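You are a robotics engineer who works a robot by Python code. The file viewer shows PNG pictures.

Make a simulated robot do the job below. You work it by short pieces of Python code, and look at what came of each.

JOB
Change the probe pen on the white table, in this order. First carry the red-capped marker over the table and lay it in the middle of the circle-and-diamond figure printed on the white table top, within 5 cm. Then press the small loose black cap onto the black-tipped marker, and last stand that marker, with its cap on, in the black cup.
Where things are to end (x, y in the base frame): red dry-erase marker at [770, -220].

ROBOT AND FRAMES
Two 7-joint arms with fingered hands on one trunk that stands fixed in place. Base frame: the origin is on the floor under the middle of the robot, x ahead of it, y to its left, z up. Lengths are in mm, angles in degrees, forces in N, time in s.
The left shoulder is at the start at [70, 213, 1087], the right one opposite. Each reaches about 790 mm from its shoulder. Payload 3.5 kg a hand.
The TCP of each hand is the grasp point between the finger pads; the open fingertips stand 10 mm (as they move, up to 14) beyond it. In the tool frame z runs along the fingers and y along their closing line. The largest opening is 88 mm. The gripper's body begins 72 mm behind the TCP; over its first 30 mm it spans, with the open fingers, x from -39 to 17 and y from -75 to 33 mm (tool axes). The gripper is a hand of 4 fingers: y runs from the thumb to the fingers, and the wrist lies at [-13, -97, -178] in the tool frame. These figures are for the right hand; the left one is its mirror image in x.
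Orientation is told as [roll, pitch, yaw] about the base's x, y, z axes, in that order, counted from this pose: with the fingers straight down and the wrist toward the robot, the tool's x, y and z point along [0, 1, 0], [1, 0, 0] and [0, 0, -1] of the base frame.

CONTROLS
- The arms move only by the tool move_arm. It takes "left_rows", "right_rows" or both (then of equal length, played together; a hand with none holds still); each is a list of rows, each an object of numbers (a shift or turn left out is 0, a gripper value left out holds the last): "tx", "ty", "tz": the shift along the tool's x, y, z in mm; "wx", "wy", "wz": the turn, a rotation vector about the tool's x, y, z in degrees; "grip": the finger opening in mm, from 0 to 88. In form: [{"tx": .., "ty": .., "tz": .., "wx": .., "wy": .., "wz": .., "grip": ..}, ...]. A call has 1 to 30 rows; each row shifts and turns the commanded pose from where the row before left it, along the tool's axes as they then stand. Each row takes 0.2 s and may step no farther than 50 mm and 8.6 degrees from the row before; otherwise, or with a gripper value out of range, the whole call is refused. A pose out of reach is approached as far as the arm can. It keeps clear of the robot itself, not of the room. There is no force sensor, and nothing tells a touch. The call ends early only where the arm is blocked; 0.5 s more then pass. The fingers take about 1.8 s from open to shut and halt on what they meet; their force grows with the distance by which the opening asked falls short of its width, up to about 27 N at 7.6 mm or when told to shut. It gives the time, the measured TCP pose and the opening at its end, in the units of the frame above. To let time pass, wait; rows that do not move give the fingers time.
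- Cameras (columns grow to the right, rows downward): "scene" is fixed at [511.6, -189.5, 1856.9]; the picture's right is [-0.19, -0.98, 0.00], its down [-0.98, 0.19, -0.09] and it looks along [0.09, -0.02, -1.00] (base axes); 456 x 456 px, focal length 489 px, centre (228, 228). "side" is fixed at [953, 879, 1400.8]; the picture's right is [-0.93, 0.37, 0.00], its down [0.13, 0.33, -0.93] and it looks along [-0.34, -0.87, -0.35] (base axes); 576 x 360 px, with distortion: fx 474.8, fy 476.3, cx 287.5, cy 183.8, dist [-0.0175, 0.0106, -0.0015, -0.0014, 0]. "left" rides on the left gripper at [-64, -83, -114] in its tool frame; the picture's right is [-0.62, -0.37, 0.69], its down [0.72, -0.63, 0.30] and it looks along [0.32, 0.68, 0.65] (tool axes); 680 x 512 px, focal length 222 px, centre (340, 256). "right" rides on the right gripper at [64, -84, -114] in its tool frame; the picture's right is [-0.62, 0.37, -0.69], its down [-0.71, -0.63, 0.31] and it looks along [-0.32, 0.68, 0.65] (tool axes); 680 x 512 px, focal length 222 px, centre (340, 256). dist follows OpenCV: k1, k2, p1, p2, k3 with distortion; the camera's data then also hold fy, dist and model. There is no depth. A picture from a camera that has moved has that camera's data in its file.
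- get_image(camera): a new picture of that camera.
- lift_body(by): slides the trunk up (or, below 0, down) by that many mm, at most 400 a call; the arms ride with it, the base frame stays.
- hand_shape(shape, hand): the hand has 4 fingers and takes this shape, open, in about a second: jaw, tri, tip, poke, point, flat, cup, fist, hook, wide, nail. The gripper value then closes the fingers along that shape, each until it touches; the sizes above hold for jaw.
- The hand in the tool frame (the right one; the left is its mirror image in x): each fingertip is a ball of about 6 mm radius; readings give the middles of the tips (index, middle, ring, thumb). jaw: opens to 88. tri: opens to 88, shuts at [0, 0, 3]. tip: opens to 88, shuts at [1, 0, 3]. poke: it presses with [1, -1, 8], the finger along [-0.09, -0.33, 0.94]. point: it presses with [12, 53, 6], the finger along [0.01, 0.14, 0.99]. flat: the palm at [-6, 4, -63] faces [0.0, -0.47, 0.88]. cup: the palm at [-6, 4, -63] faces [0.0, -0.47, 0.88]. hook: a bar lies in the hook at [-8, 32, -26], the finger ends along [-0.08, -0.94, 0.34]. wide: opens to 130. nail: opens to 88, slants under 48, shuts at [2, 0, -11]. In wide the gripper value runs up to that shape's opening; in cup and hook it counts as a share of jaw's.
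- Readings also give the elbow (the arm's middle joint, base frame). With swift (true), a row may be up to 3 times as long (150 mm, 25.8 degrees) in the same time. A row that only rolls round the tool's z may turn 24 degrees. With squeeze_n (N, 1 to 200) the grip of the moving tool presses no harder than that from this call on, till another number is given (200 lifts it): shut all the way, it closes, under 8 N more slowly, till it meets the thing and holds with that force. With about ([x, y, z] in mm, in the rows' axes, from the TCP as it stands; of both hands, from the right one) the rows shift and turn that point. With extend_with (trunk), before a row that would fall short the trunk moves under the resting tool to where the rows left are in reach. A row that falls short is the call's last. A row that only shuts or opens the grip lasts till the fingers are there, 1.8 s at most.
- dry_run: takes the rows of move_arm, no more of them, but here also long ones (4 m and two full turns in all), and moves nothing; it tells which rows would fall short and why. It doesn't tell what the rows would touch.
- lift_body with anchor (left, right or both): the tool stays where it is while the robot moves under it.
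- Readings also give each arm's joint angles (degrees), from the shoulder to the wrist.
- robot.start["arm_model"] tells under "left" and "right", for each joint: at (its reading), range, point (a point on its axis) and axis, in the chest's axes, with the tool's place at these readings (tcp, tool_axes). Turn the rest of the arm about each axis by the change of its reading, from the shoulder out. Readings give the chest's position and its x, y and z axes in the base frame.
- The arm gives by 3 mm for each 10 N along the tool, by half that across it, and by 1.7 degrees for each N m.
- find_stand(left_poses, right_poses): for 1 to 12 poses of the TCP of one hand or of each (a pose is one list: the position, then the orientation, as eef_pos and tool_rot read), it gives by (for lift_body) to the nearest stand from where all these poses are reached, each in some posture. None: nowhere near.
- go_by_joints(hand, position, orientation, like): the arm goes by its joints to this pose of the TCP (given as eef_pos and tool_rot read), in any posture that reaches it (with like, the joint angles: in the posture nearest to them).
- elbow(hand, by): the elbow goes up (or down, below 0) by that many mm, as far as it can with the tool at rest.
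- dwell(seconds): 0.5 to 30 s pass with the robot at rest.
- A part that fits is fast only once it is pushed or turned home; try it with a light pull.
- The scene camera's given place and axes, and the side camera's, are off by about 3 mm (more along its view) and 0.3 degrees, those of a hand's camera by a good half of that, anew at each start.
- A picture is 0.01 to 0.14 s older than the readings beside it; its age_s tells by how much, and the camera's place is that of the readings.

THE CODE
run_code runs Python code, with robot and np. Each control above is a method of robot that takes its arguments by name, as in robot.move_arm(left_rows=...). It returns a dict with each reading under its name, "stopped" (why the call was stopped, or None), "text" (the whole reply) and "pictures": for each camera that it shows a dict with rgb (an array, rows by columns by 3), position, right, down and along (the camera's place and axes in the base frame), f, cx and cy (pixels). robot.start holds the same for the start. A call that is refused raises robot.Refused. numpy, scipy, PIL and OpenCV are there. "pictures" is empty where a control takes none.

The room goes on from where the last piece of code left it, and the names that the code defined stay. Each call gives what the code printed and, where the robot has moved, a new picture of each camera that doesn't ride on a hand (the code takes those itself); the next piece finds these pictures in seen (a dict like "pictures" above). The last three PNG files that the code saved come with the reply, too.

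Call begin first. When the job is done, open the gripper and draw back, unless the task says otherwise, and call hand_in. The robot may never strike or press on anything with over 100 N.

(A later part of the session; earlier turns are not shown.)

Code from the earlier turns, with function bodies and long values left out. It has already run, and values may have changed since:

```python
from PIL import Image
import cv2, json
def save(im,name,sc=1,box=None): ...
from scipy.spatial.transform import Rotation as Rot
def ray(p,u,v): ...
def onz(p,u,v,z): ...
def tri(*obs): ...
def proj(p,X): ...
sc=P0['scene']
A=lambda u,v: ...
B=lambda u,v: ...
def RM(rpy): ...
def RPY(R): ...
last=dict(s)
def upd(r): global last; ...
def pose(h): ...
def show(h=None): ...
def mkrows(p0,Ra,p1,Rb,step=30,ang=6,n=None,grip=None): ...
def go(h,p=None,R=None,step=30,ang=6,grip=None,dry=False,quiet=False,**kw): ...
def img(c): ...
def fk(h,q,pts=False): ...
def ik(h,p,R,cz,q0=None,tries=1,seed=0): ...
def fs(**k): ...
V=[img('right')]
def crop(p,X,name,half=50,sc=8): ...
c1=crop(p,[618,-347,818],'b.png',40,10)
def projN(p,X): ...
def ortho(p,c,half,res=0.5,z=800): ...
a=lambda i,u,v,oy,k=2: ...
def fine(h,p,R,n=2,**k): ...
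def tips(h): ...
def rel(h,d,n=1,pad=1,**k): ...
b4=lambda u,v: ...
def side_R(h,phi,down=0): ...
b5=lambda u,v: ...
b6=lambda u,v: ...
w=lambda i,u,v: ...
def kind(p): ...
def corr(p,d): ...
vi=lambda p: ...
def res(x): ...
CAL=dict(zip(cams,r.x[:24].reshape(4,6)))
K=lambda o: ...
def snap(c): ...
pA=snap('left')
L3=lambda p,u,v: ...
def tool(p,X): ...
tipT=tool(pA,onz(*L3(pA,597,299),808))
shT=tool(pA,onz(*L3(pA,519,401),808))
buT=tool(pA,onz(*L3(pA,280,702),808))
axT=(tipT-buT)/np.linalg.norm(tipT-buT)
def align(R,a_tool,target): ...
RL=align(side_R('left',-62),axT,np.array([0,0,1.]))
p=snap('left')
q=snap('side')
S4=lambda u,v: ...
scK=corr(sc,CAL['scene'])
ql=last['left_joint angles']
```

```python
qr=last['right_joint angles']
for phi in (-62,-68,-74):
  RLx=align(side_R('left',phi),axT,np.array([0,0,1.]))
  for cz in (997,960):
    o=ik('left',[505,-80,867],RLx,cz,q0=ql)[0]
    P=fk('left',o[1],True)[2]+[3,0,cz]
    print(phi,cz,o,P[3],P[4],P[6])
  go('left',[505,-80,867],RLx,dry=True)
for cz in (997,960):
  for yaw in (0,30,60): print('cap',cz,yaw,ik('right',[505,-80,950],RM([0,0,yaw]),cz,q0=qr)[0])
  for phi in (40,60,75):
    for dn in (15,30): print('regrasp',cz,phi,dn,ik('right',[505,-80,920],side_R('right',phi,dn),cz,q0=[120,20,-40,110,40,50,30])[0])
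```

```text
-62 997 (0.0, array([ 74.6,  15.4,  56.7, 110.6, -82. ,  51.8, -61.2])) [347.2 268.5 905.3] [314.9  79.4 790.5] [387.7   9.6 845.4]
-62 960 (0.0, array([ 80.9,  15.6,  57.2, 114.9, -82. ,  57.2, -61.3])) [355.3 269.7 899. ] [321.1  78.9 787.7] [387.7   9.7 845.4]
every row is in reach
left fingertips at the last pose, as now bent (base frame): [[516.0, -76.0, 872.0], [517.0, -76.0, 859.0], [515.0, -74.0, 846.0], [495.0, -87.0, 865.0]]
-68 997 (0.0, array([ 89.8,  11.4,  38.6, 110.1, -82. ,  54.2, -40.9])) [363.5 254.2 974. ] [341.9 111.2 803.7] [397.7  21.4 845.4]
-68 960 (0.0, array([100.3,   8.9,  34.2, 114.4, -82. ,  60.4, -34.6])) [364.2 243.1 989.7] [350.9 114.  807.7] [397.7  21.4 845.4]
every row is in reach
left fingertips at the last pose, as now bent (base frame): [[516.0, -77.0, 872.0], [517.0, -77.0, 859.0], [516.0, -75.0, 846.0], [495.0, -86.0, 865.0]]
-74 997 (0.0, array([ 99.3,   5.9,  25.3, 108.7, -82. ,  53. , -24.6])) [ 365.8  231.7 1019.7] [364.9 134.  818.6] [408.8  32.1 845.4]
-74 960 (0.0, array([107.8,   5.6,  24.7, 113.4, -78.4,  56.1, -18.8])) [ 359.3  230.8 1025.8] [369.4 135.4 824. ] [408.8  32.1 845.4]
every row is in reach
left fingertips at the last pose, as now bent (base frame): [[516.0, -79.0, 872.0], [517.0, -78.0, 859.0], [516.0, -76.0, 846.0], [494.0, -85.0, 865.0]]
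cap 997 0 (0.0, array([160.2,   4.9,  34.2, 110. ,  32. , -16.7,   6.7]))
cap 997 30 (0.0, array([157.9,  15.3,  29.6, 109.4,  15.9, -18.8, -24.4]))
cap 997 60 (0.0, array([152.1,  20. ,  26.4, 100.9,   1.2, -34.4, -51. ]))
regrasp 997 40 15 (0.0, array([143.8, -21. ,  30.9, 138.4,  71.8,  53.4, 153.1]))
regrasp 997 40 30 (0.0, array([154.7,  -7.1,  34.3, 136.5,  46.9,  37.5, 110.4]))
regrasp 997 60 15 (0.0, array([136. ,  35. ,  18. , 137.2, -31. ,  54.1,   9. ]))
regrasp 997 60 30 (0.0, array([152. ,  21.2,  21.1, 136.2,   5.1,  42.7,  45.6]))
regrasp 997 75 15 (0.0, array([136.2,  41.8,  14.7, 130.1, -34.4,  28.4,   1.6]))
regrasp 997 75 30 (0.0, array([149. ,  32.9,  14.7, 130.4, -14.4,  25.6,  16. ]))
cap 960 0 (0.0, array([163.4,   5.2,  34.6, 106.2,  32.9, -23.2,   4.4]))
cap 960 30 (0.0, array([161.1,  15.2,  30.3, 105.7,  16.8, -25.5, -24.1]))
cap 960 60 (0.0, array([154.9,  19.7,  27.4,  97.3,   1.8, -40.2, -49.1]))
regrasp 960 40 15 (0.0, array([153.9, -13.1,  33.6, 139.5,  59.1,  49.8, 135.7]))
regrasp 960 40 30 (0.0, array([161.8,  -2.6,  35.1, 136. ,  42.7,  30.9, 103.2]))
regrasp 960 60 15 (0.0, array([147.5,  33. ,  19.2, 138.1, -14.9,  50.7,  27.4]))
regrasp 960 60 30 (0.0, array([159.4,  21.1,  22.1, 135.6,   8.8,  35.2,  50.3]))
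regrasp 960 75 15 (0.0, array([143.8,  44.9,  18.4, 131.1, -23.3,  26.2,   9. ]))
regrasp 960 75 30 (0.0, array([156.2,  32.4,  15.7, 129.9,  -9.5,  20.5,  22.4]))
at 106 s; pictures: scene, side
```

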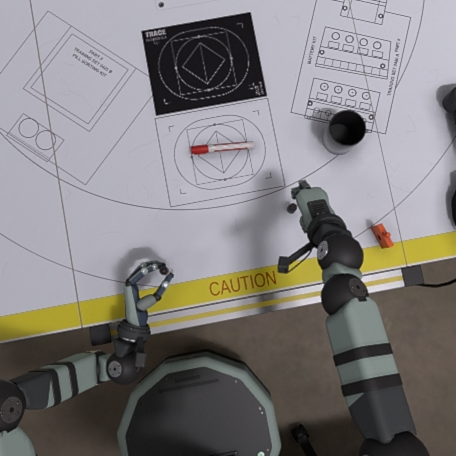

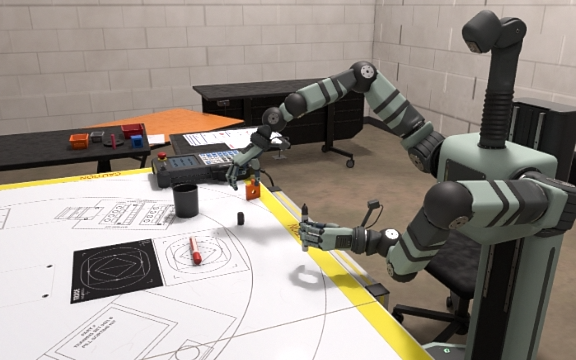

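```python
RL=align(side_R('left',-66),axT,np.array([0,0,1.]))
go('left',[512,-80,905],RL,step=10)
fine('left',np.array([512,-80,882]),RL,step=8)
print(fk('left',last['left_joint angles'],True)[2][3:]+last['chest position'])
print('cap bottom',onz(*K(c1(375,465)),800),'clip',onz(*K(c1(335,512)),803),onz(*K(c1(420,460)),823))
fine('right',np.array([620.4,-349.7,865]),[0,0,45],grip=44)
p=snap('right');V.append(p); save(p['rgb'],'a.png',4,(190,200,430,420))
q=snap('side'); save(q['rgb'],'b.png',4,(220,160,480,340))
```

```text
left [512.1, -79.8, 904.1] [-90.4, -7.3, 24.0] open 10.3 q [99.9, 8.3, 34.9, 113.6, -83.6, 62.3, -36.3] elb [363.9, 239.0, 1023.5] t 107.0
  err [ 0.1  0.2 -0.9] 0.0
left [511.2, -80.1, 882.5] [-90.5, -7.5, 24.0] open 10.3 q [92.1, 10.9, 39.6, 111.2, -83.1, 57.4, -42.4] elb [365.6, 248.7, 983.4] t 108.8
[[364.1 250.  986.1]
 [344.6 104.  818.1]
 [351.4  44.  857.9]
 [399.1  17.1 863. ]]
cap bottom [ 619.  -349.6  800. ] clip [ 611.4 -350.   803. ] [ 612.8 -350.7  823. ]
right [620.4, -350.4, 865.0] [0.1, -0.2, 45.0] open 44.3 q [128.7, 34.8, 10.3, 62.0, -8.3, -50.0, -63.7] elb [278.3, -375.9, 1127.7] t 111.5
at 112 s; pictures: scene, side, a.png, b.png
```

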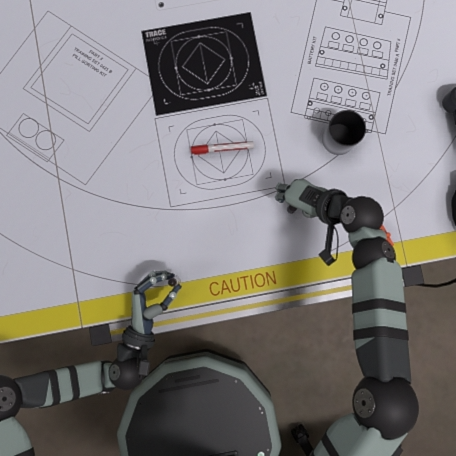

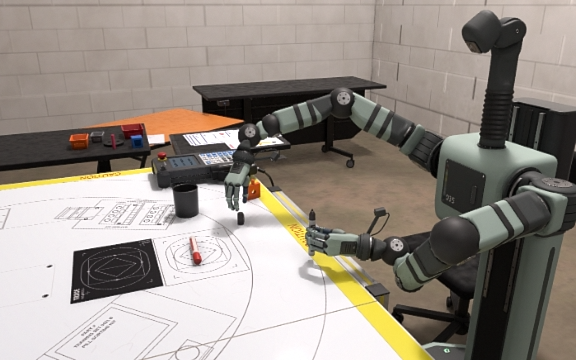

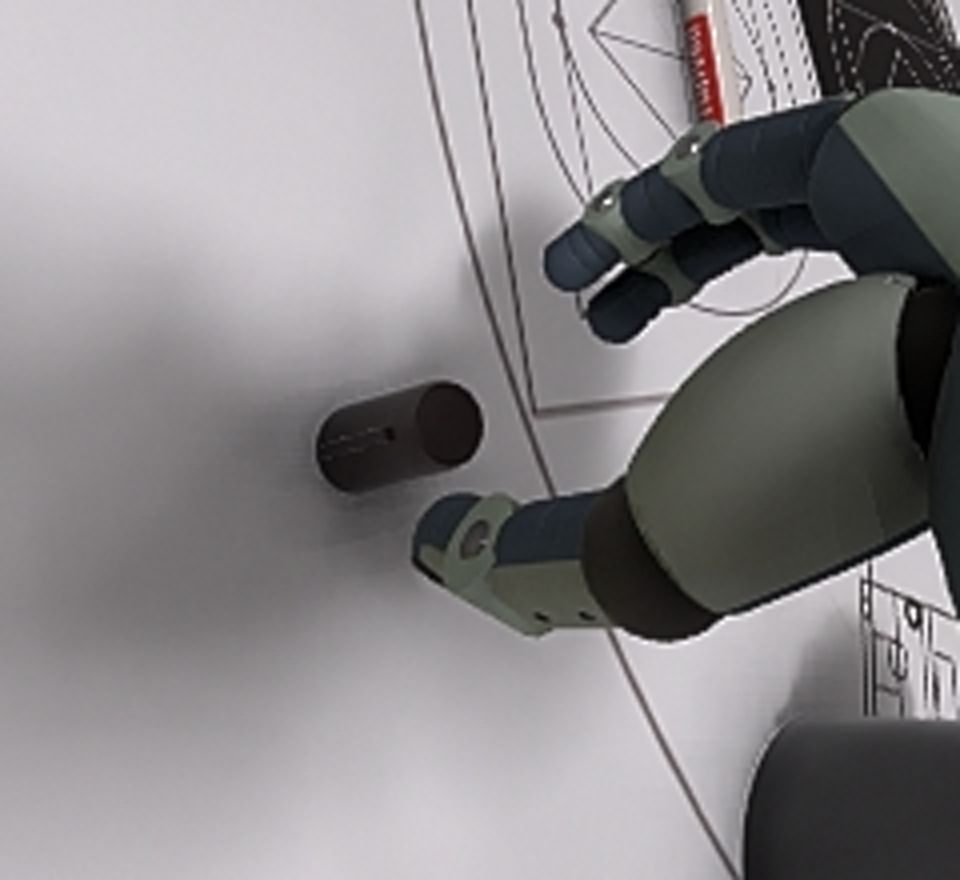

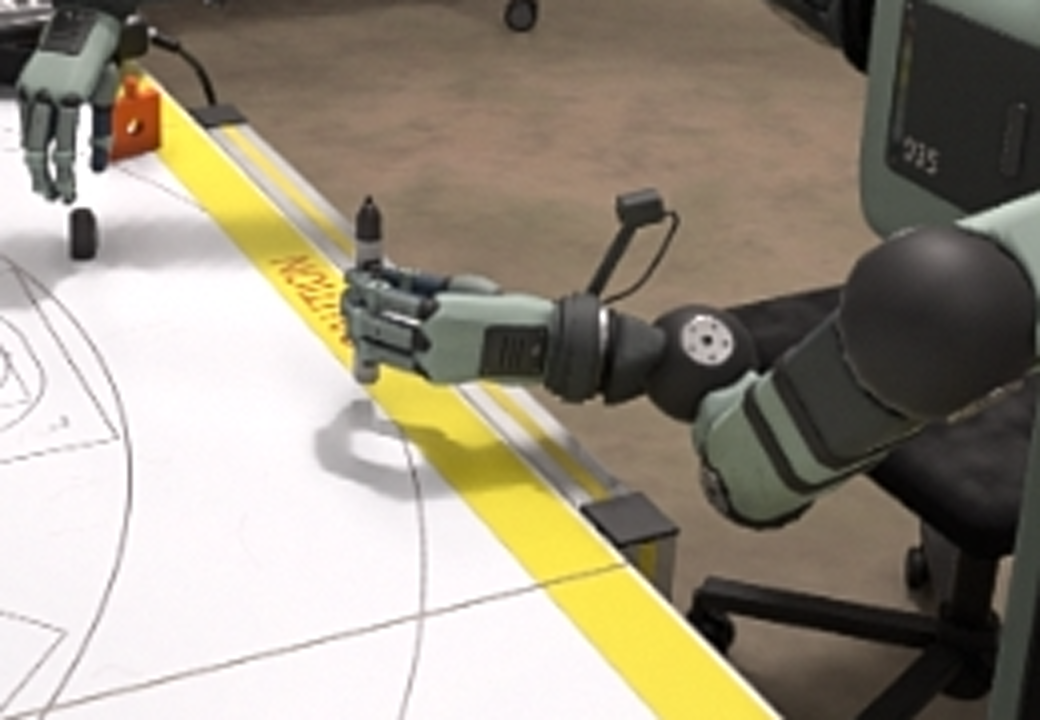

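```python
R4=lambda p,u,v:(p,190+(u+.5)/4-.5,200+(v+.5)/4-.5)
print(tri(R4(V[8],449,423),K(a(7,558,596,0)),K(c1(518,370)),K(a(1,659,799,0)),K(b4(686,816))),onz(*R4(V[8],449,423),834),onz(*R4(V[8],352,450),800))
fine('right',np.array([620,-349.7,826]),[0,0,45],step=8,n=3)
print(tips('right'))
p=snap('right'); save(p['rgb'],'a.png',4,(190,200,430,420))
def overlay(p,pts,name,box,sc):
    im=cv2.resize(p['rgb'][box[1]:box[3],box[0]:box[2]],None,fx=sc,fy=sc,interpolation=cv2.INTER_CUBIC)
    im=(255*(im/255.)**0.7).astype(np.uint8)
    for P,col in pts:
        uv=(projN(p,P)-box[:2]+.5)*sc-.5
        for u,v in uv: cv2.circle(im,(int(round(u)),int(round(v))),1,col,-1)
    Image.fromarray(im).save(name)
def circ(c,ax,r,n=40):
    ax=np.array(ax,float);ax/=np.linalg.norm(ax);e1=np.cross(ax,[1,0.1,0]);e1/=np.linalg.norm(e1);e2=np.cross(ax,e1)
    t=np.linspace(0,2*np.pi,n,endpoint=False)[:,None];return np.array(c)+r*(np.cos(t)*e1+np.sin(t)*e2)
overlay(p,[(circ([620,-349.7,834],[0,0,1],9),(0,255,0)),(circ([620,-349.7,800],[0,0,1],9.5),(0,255,0)),(tips('right'),(255,0,0))],'b.png',(260,240,380,360),8)
```

```text
(array([ 620.6, -349.8,  834.1]), [0.7, 0.9, 0.6, 0.6, 0.3]) [ 621.4 -350.   834. ] [ 619.3 -350.3  800. ]
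right [621.0, -349.5, 827.0] [0.2, 0.0, 44.9] open 44.3 q [124.8, 35.5, 10.4, 62.9, -9.9, -46.1, -64.8] elb [285.7, -378.6, 1112.0] t 115.0
[[ 636.7 -325.3  824.1]
 [ 645.6 -334.1  825.1]
 [ 631.8 -368.5  874. ]
 [ 600.2 -370.5  824.3]]
at 116 s; pictures: scene, side, a.png, b.png
```

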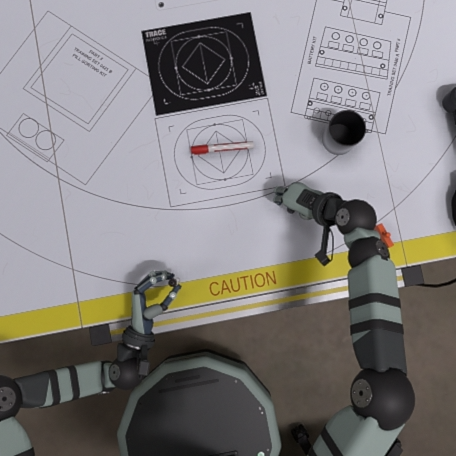

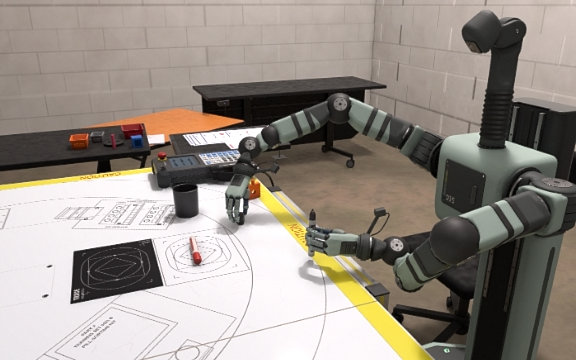

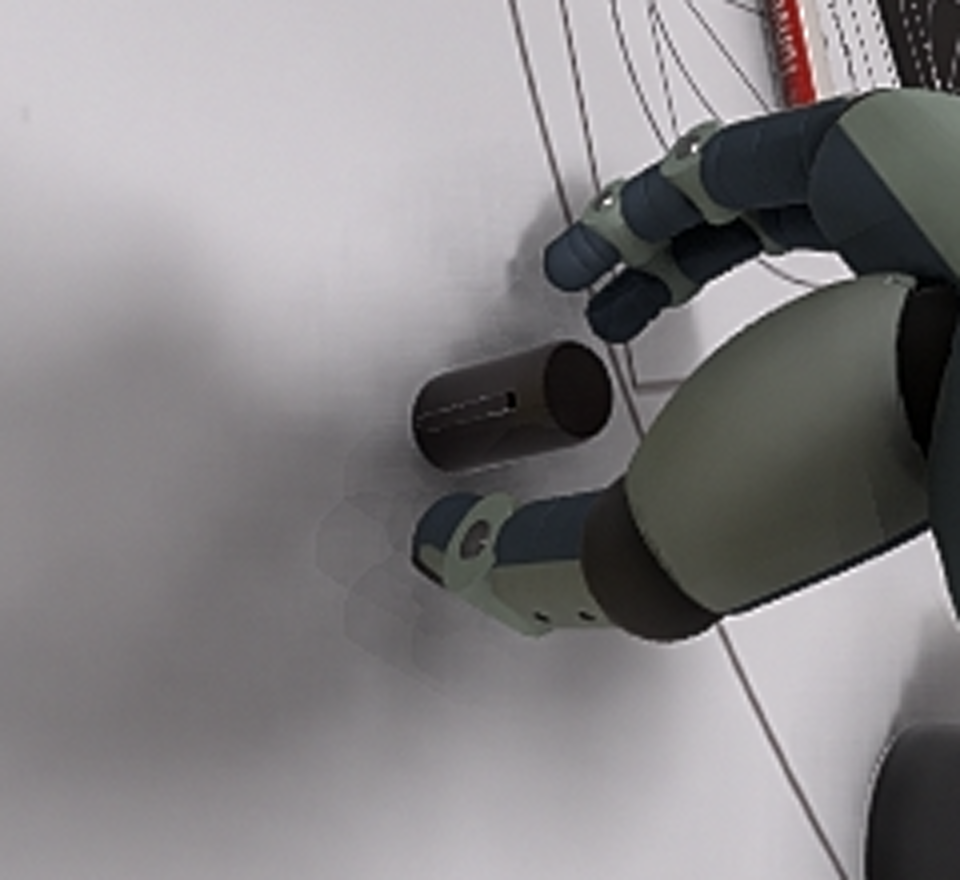

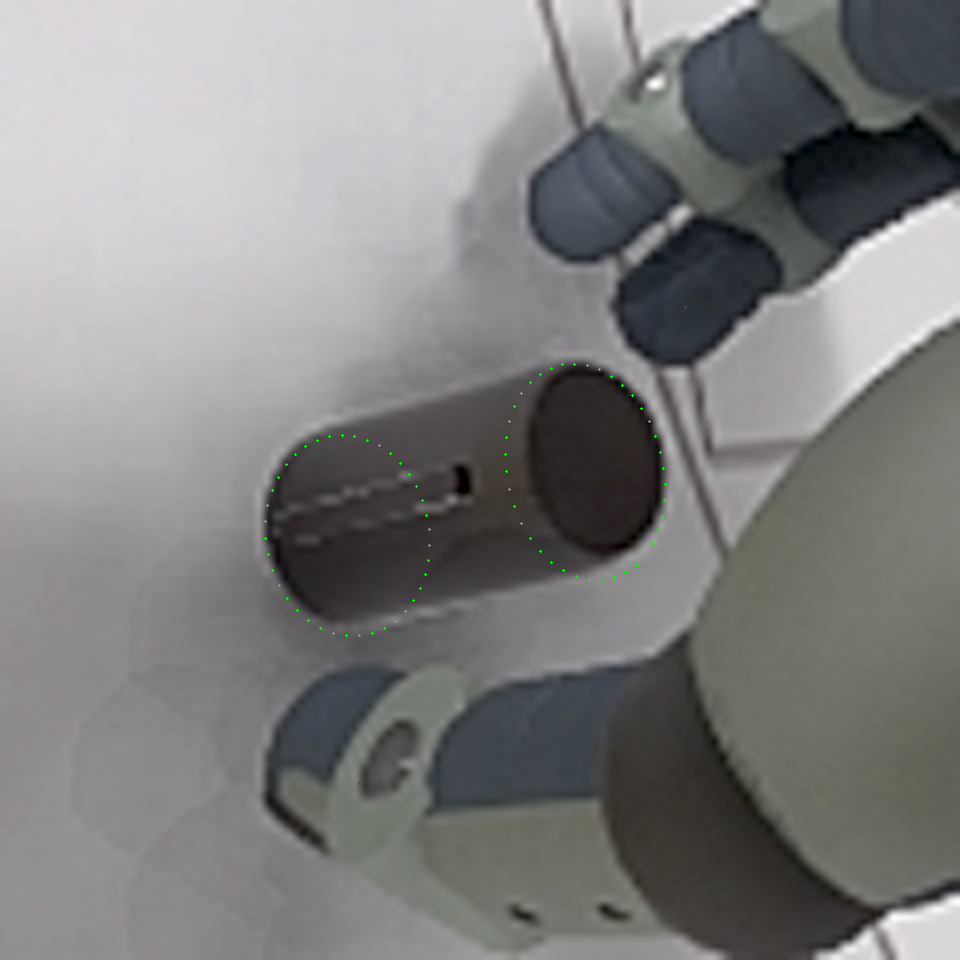

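```python
upd(robot.move_arm(right_rows=[{'grip':26},{}]))
upd(robot.move_arm(right_rows=[{'grip':0},{},{},{}],squeeze_n=5)); show('right'); print(last['right_fingertips'])
p=snap('right'); 
overlay(p,[(circ([620.6,-349.5,834],[0,0,1],8),(0,255,0)),(circ([620.6,-349.5,800],[0,0,1],9.3),(0,255,0))],'a.png',(260,240,380,360),8)
upd(robot.move_arm(right_rows=[{'grip':0},{},{},{}],squeeze_n=14)); show('right'); print(last['right_fingertips'])
p=snap('right'); 
overlay(p,[(circ([620.6,-349.5,834],[0,0,1],8),(0,255,0)),(circ([620.6,-349.5,800],[0,0,1],9.3),(0,255,0))],'b.png',(260,240,380,360),8)
```

```text
right [620.9, -349.4, 826.8] [0.0, 0.0, 45.0] open 10.8 q [124.8, 35.5, 10.4, 62.9, -9.9, -46.1, -64.8] elb [285.7, -378.6, 1112.0] t 118.6
[[7.4, 9.6, 4.4], [-6.5, 12.0, 3.2], [-21.8, -6.0, -52.2], [-0.1, -14.5, 3.2]]
right [620.9, -349.4, 826.8] [0.1, 0.1, 45.0] open 9.8 q [124.8, 35.5, 10.4, 62.9, -9.9, -46.1, -64.8] elb [285.7, -378.6, 1112.0] t 120.1
[[8.4, 8.9, 4.1], [-7.7, 11.1, 2.9], [-20.7, -3.5, -54.9], [1.1, -13.3, 2.8]]
at 121 s; pictures: scene, side, a.png, b.png
```

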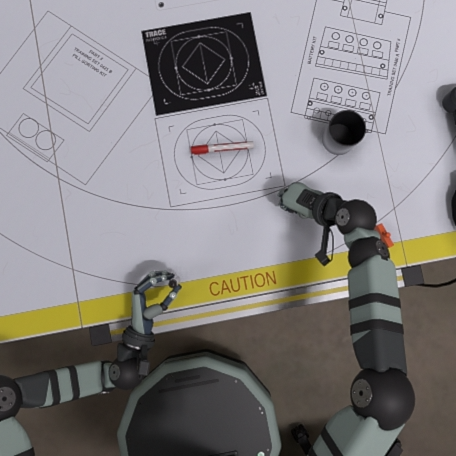

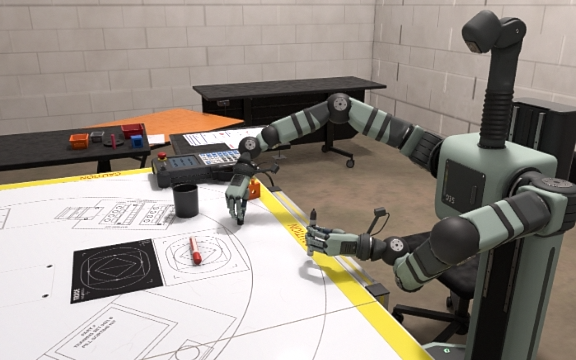

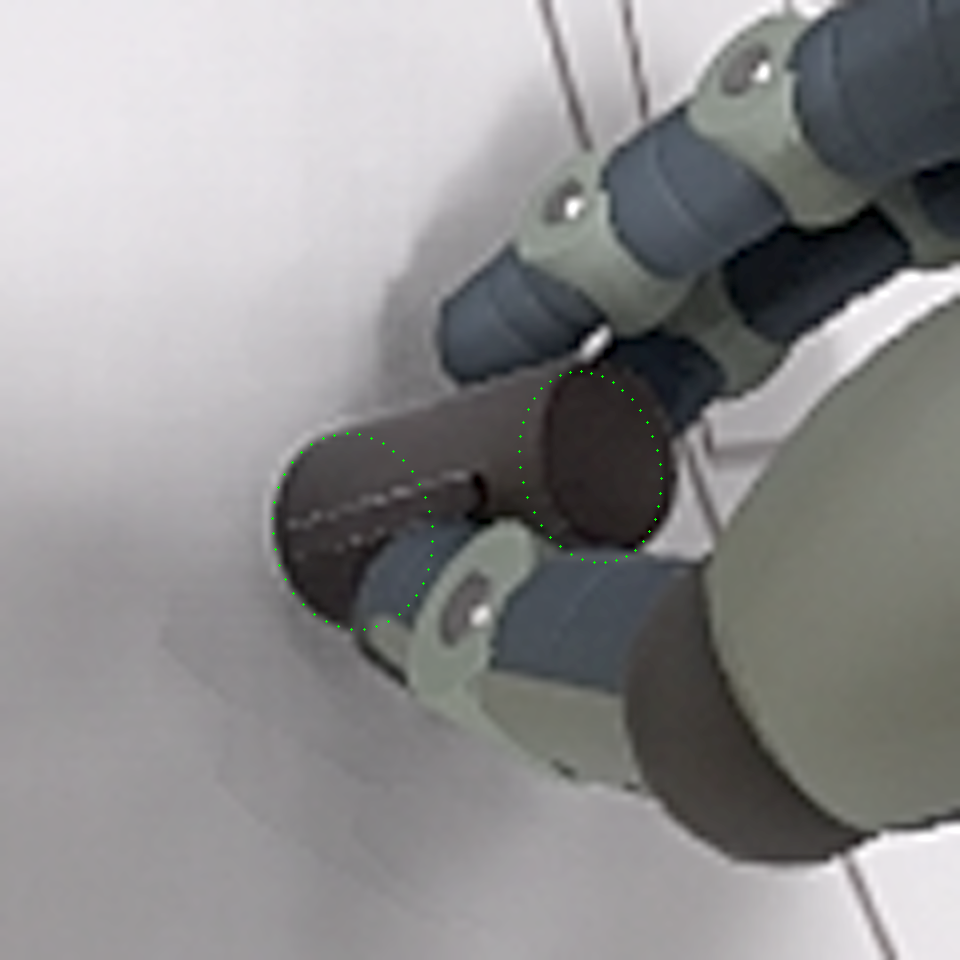

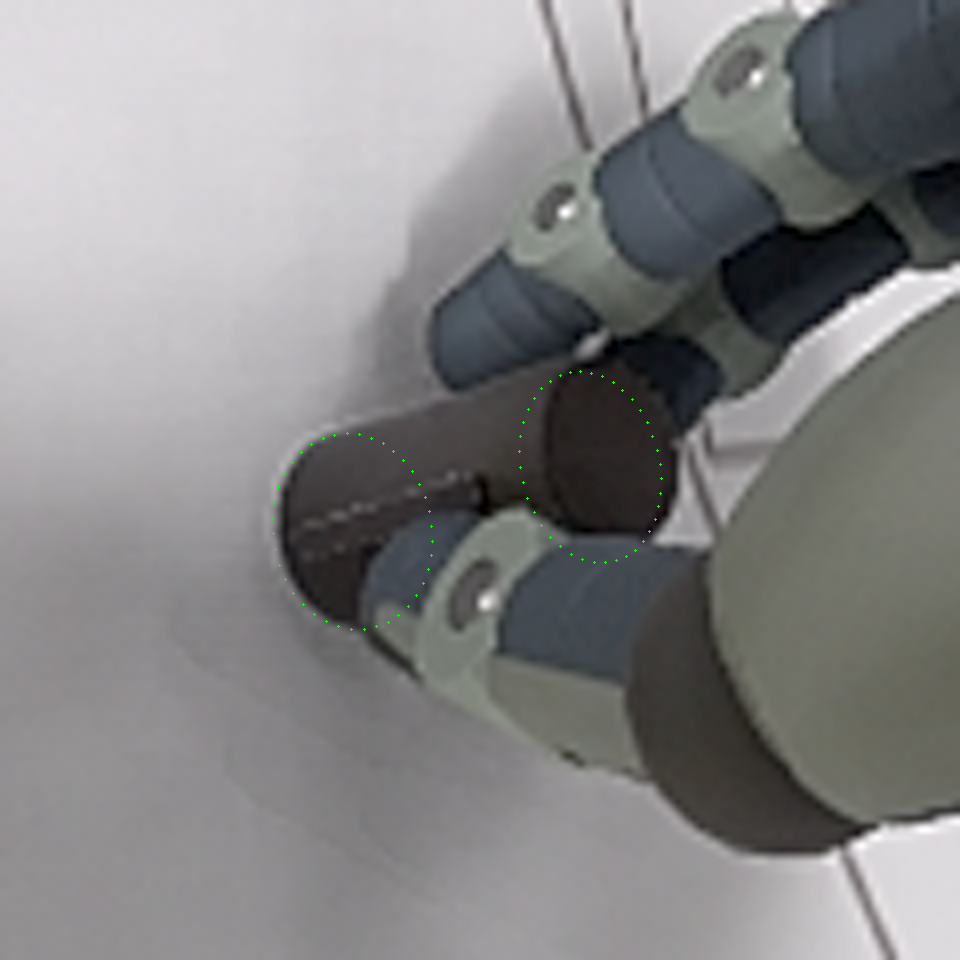

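```python
rel('right',[0,0,30],n=4,pad=0)
go('right',[600,-300,930],[0,0,45],step=20)
go('right',[535,-135,930],[0,0,45],step=20)
pr=snap('right');pl=snap('left')
save(pr['rgb'],'a.png',4,(150,130,410,380))
save(pl['rgb'],'b.png',4,(270,180,530,420))
print(last['right_fingertips'])
```

```text
right [598.4, -301.4, 932.4] [0.2, -0.1, 44.9] open 9.5 q [142.1, 30.7, 8.4, 73.2, -4.9, -49.0, -58.5] elb [248.5, -358.0, 1181.7] t 123.5
  err [-1.6 -1.4  2.4] 0.2
right [534.8, -134.0, 929.2] [0.2, -0.1, 44.9] open 9.4 q [152.7, 20.8, 19.0, 101.5, 2.3, -27.6, -44.8] elb [222.7, -310.2, 1233.9] t 126.2
  err [-0.2  1.  -0.8] 0.2
[[8.0, 8.8, 3.3], [-7.7, 11.1, 2.9], [-20.7, -3.5, -54.9], [-1.1, -12.8, 2.6]]
at 127 s; pictures: scene, side, a.png, b.png
```

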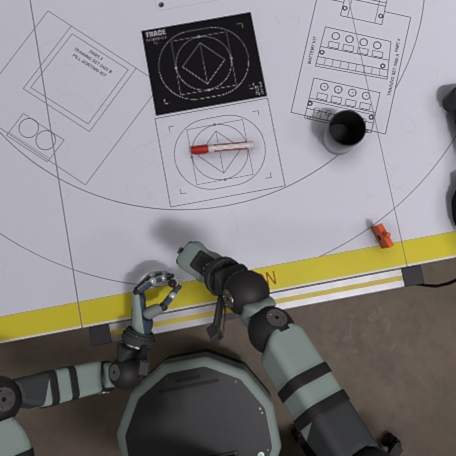

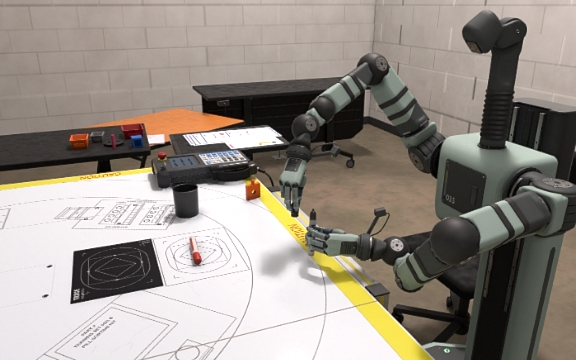

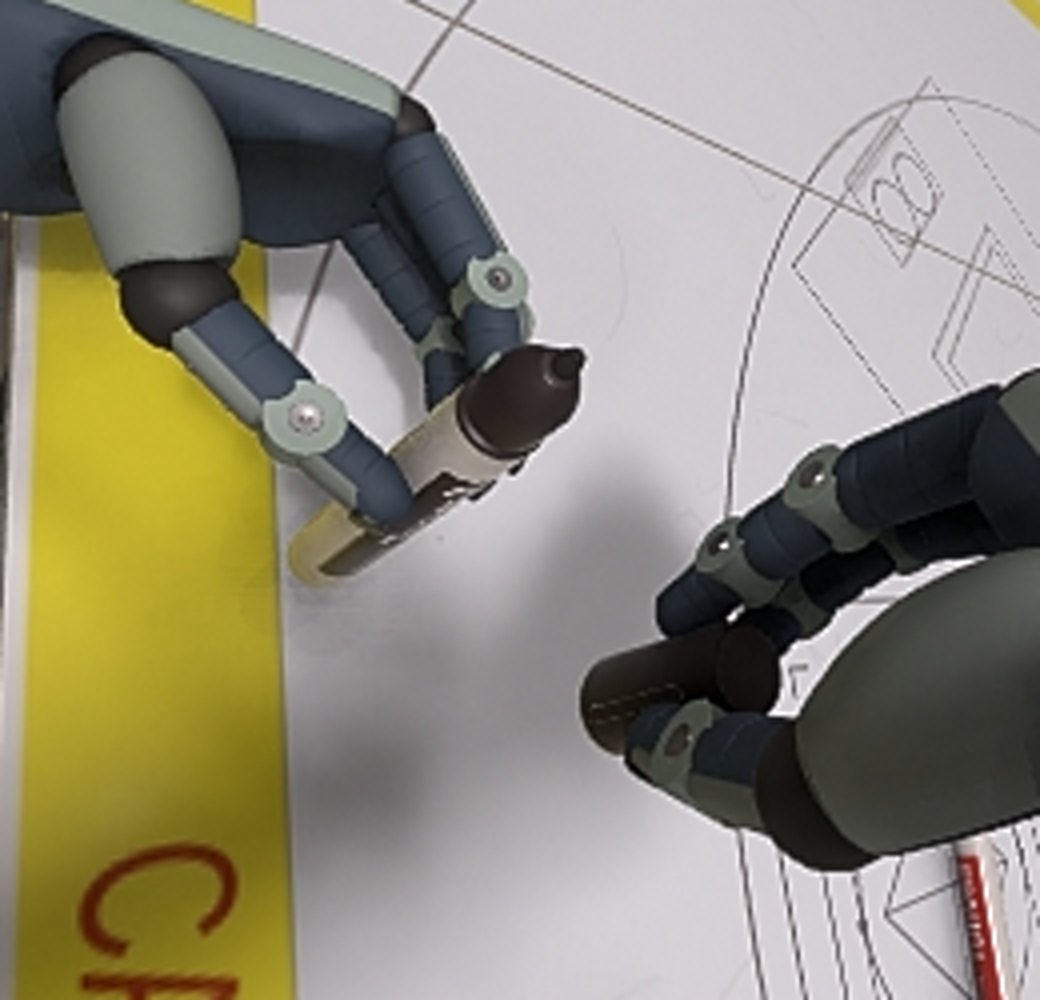

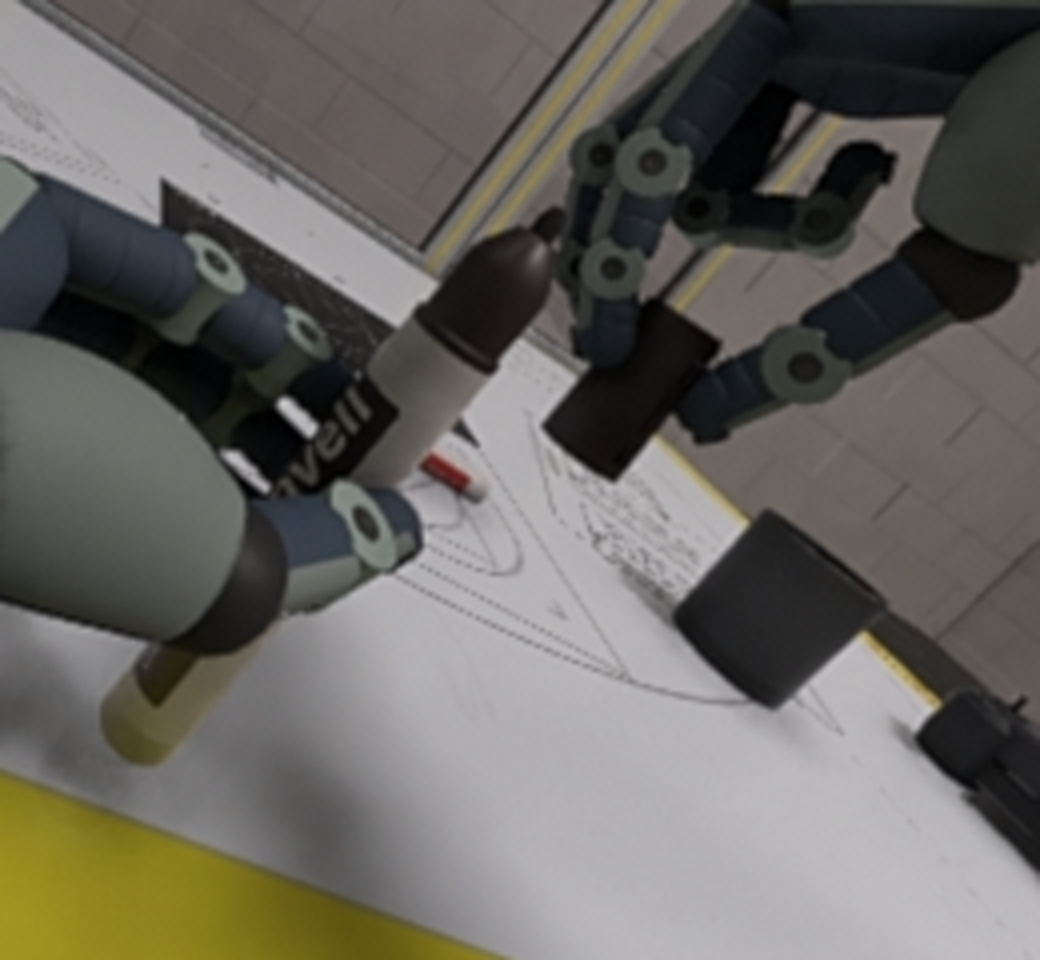

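```python
Rr_=lambda u,v:(pr,150+(u+.5)/4-.5,130+(v+.5)/4-.5)
Ll_=lambda u,v:(pl,270+(u+.5)/4-.5,180+(v+.5)/4-.5)
T,e1=tri(Rr_(580,355),Ll_(557,213));S,e2=tri(Rr_(500,417),Ll_(461,340));Bt,e3=tri(Rr_(314,557),Ll_(140,732))
print(T,e1,S,e2,Bt,e3,'pred',pl['tcp']+pl['R']@tipT,pl['tcp']+pl['R']@buT)
CT,e1=tri(Rr_(747,667),Ll_(690,322));CB,e2=tri(Rr_(617,705),Ll_(579,451));print(CT,e1,CB,e2,tool(pr,CT),tool(pr,CB))
ax=(T-Bt)/np.linalg.norm(T-Bt);cx=(CT-CB)/np.linalg.norm(CT-CB);print(ax*100,cx*100)
pts=[(circ(S,ax,8),(0,255,0)),(circ(Bt,ax,7.5),(0,255,0)),(T[None],(255,0,0)),(circ(CT,cx,8),(0,255,0)),(circ(CB,cx,9.3),(0,255,0))]
overlay(pr,pts,'a.png',(210,200,360,330),7);overlay(pl,pts,'b.png',(285,215,465,385),6)
```

```text
[510.  -81.7 937.7] [0.1, 0.1] [509.5 -82.4 912.8] [0.4, 0.4] [510.7 -81.7 817.6] [0.9, 0.9] pred [510.3 -82.1 939.1] [510.7 -82.2 814.7]
[ 535.4 -134.3  937.2] [0.1, 0.1] [ 534.3 -134.3  902.6] [0.8, 0.8] [-0.2  0.4 -7.8] [ 0.5 -0.5 26.8]
[ -0.6   0.  100. ] [ 3.4  0.1 99.9]
at 127 s; pictures: a.png, b.png
```

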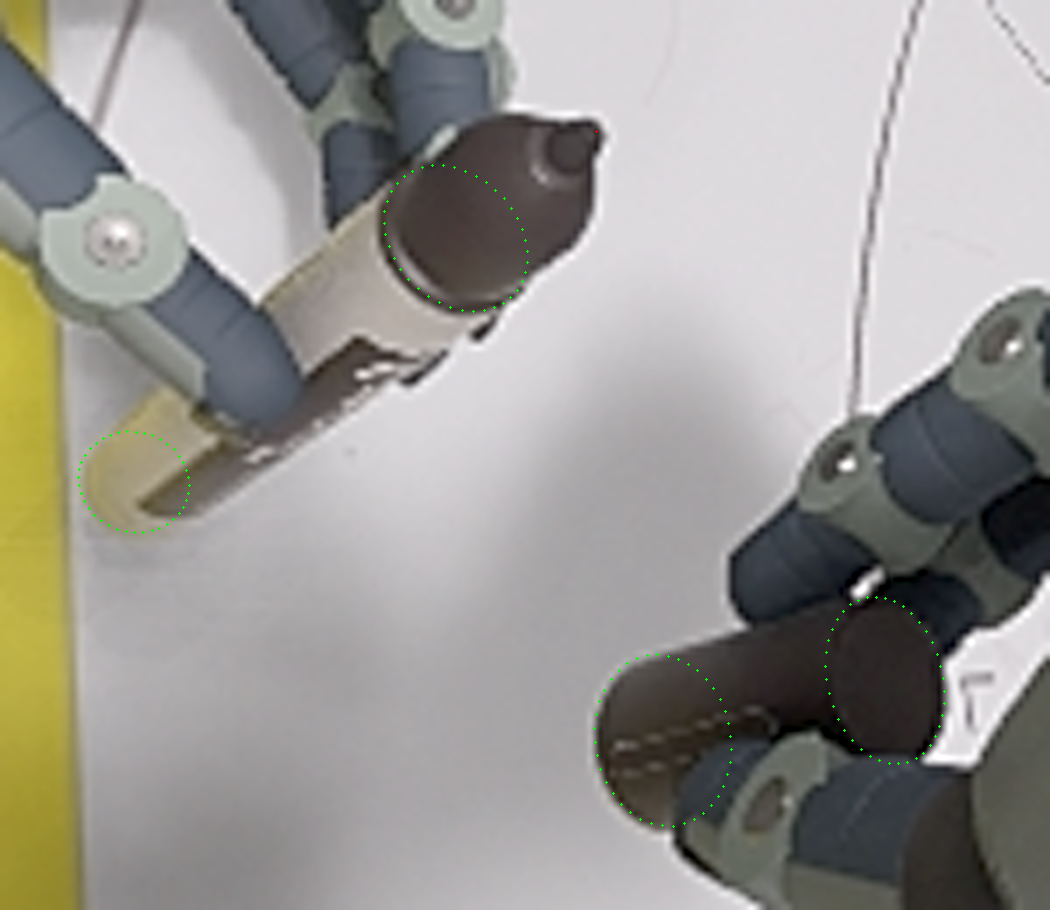

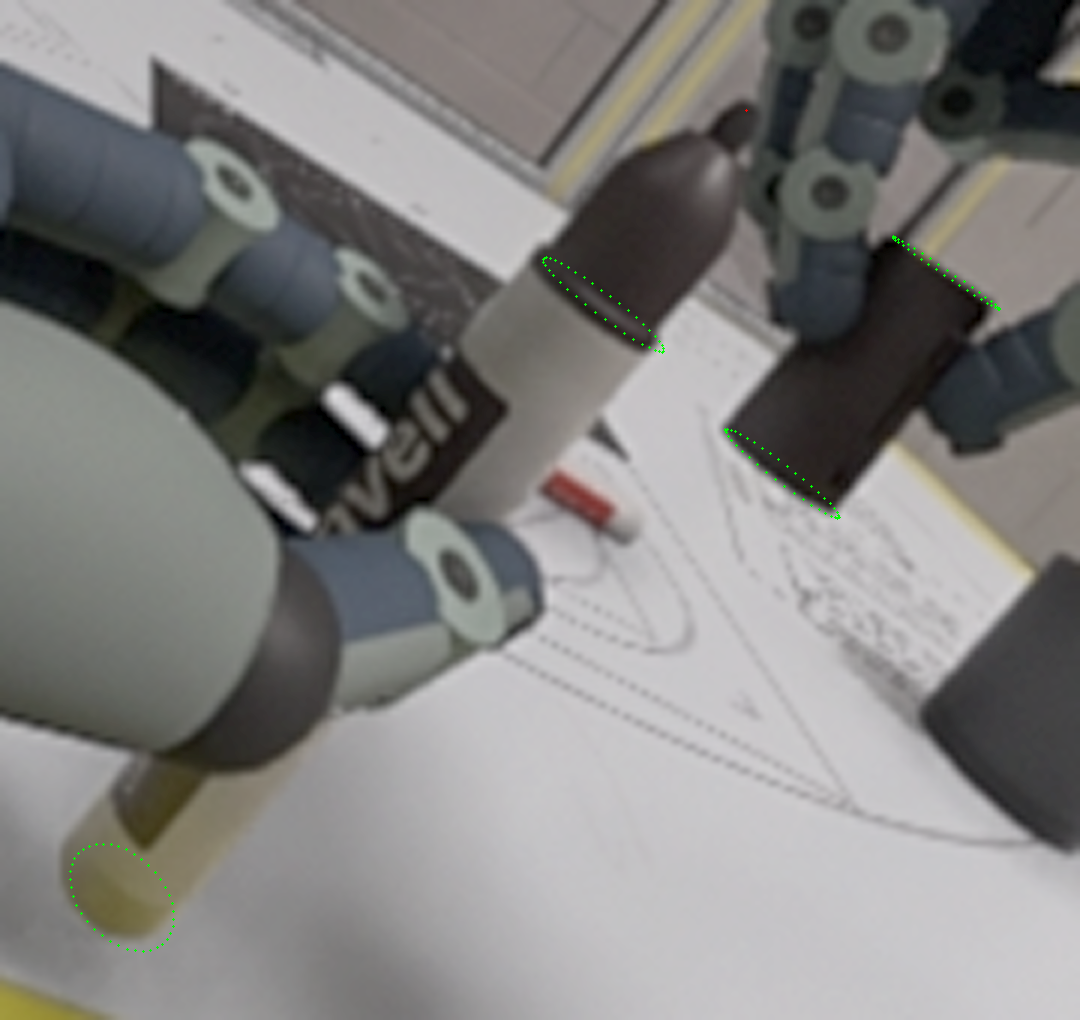

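```python
def shift(p0,p1,box):
    g=lambda p:cv2.cvtColor(p['rgb'],cv2.COLOR_RGB2GRAY).astype(np.float32)
    A_=cv2.resize(g(p0)[box[1]:box[3],box[0]:box[2]],None,fx=6,fy=6,interpolation=cv2.INTER_CUBIC)
    m=12
    B_=cv2.resize(g(p1)[box[1]-m:box[3]+m,box[0]-m:box[2]+m],None,fx=6,fy=6,interpolation=cv2.INTER_CUBIC)
    r=cv2.matchTemplate(B_,A_,cv2.TM_CCOEFF_NORMED);_,mx,_,loc=cv2.minMaxLoc(r)
    return np.array(loc)/6-m,round(mx,2)
lab=(348,275,372,296)
rel('left',[0,0,-10],n=4); 
for i in range(4):
    p=snap('left');print(last['left_eef_pos'],last['left_tool_rot'],shift(pl,p,lab))
    if i<3: rel('left',[0,0,-1.6])
pr=snap('right');pl2=p
save(pr['rgb'],'a.png',4,(150,130,410,380))
save(p['rgb'],'b.png',4,(270,180,530,420))
```

```text
[512.2, -79.5, 873.4] [-90.5, -7.5, 24.0] (array([ 0. , -0.3]), 0.99)
[512.8, -80.0, 872.2] [-90.5, -7.6, 24.0] (array([ 0. , -0.3]), 0.99)
[511.1, -80.0, 870.9] [-90.5, -7.6, 24.0] (array([-0.2, -0.2]), 0.99)
[511.8, -79.8, 868.7] [-90.6, -7.6, 24.0] (array([ 0. , -0.5]), 0.99)
at 134 s; pictures: scene, side, a.png, b.png
```

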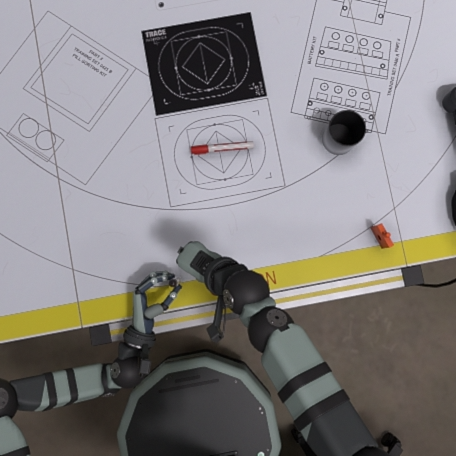

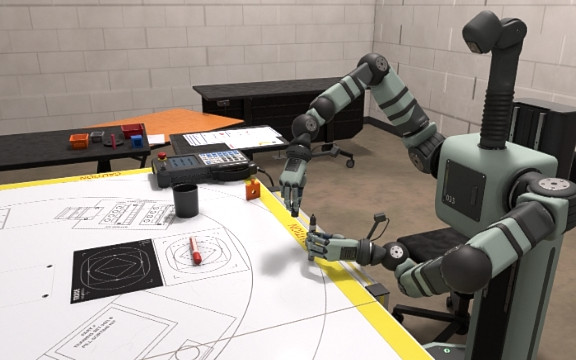

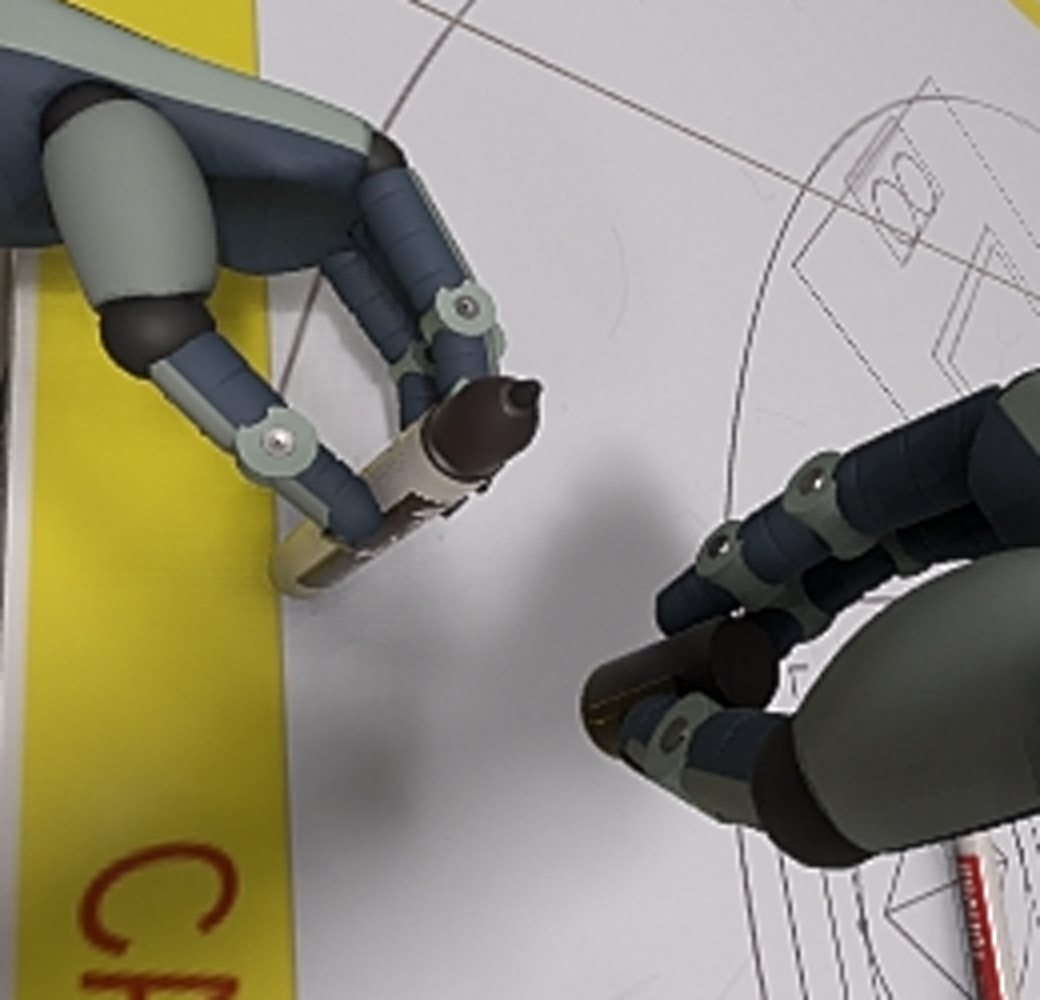

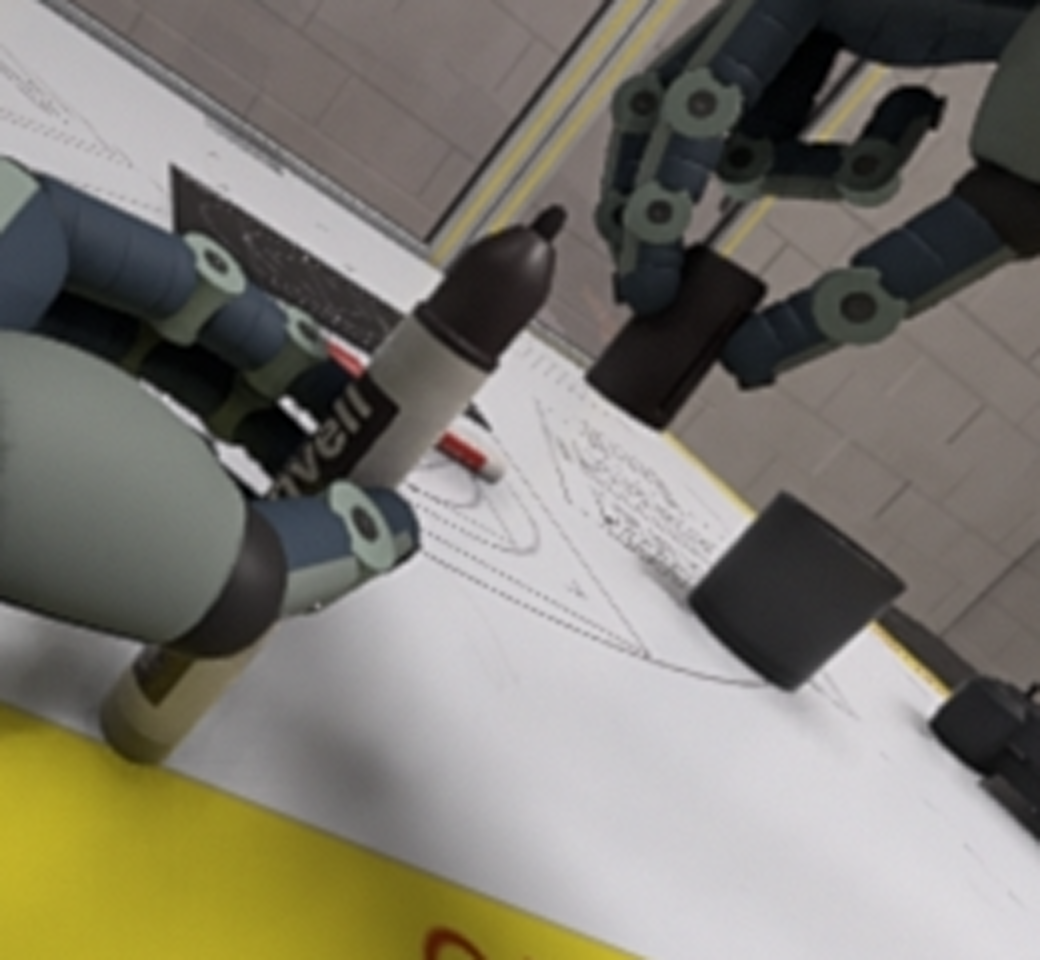

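```python
rel('left',[0,0,-1.6]);p=snap('left');print(last['left_eef_pos'],last['left_tool_rot'],shift(pl,p,lab))
tipW=p['tcp']+p['R']@tool(pl,T);print(tipW)
go('right',[535,-134,965],step=12,quiet=True)
fine('right',np.array([510.3,-81.8,961]),[0,0,45],step=12,n=3)
pr=snap('right');pl3=snap('left');print(last['right_fingertips'],shift(pl,pl3,lab))
save(pr['rgb'],'a.png',8,(230,240,360,360))
save(pl3['rgb'],'b.png',8,(365,165,485,290))
```

```text
[512.7, -79.2, 867.7] [-90.7, -7.6, 24.0] (array([ 0.3, -1.2]), 0.97)
[511.2 -81.2 923.3]
right [508.0, -81.9, 960.0] [-0.2, -0.3, 45.0] open 9.5 q [157.4, 17.0, 25.7, 104.9, 5.7, -27.0, -37.2] elb [204.7, -285.6, 1251.0] t 139.1
[[7.9, 7.6, 3.2], [-7.7, 11.1, 2.9], [-20.7, -3.5, -54.9], [-0.3, -14.2, 2.6]] (array([ 0.5, -1. ]), 0.94)
at 140 s; pictures: scene, side, a.png, b.png
```

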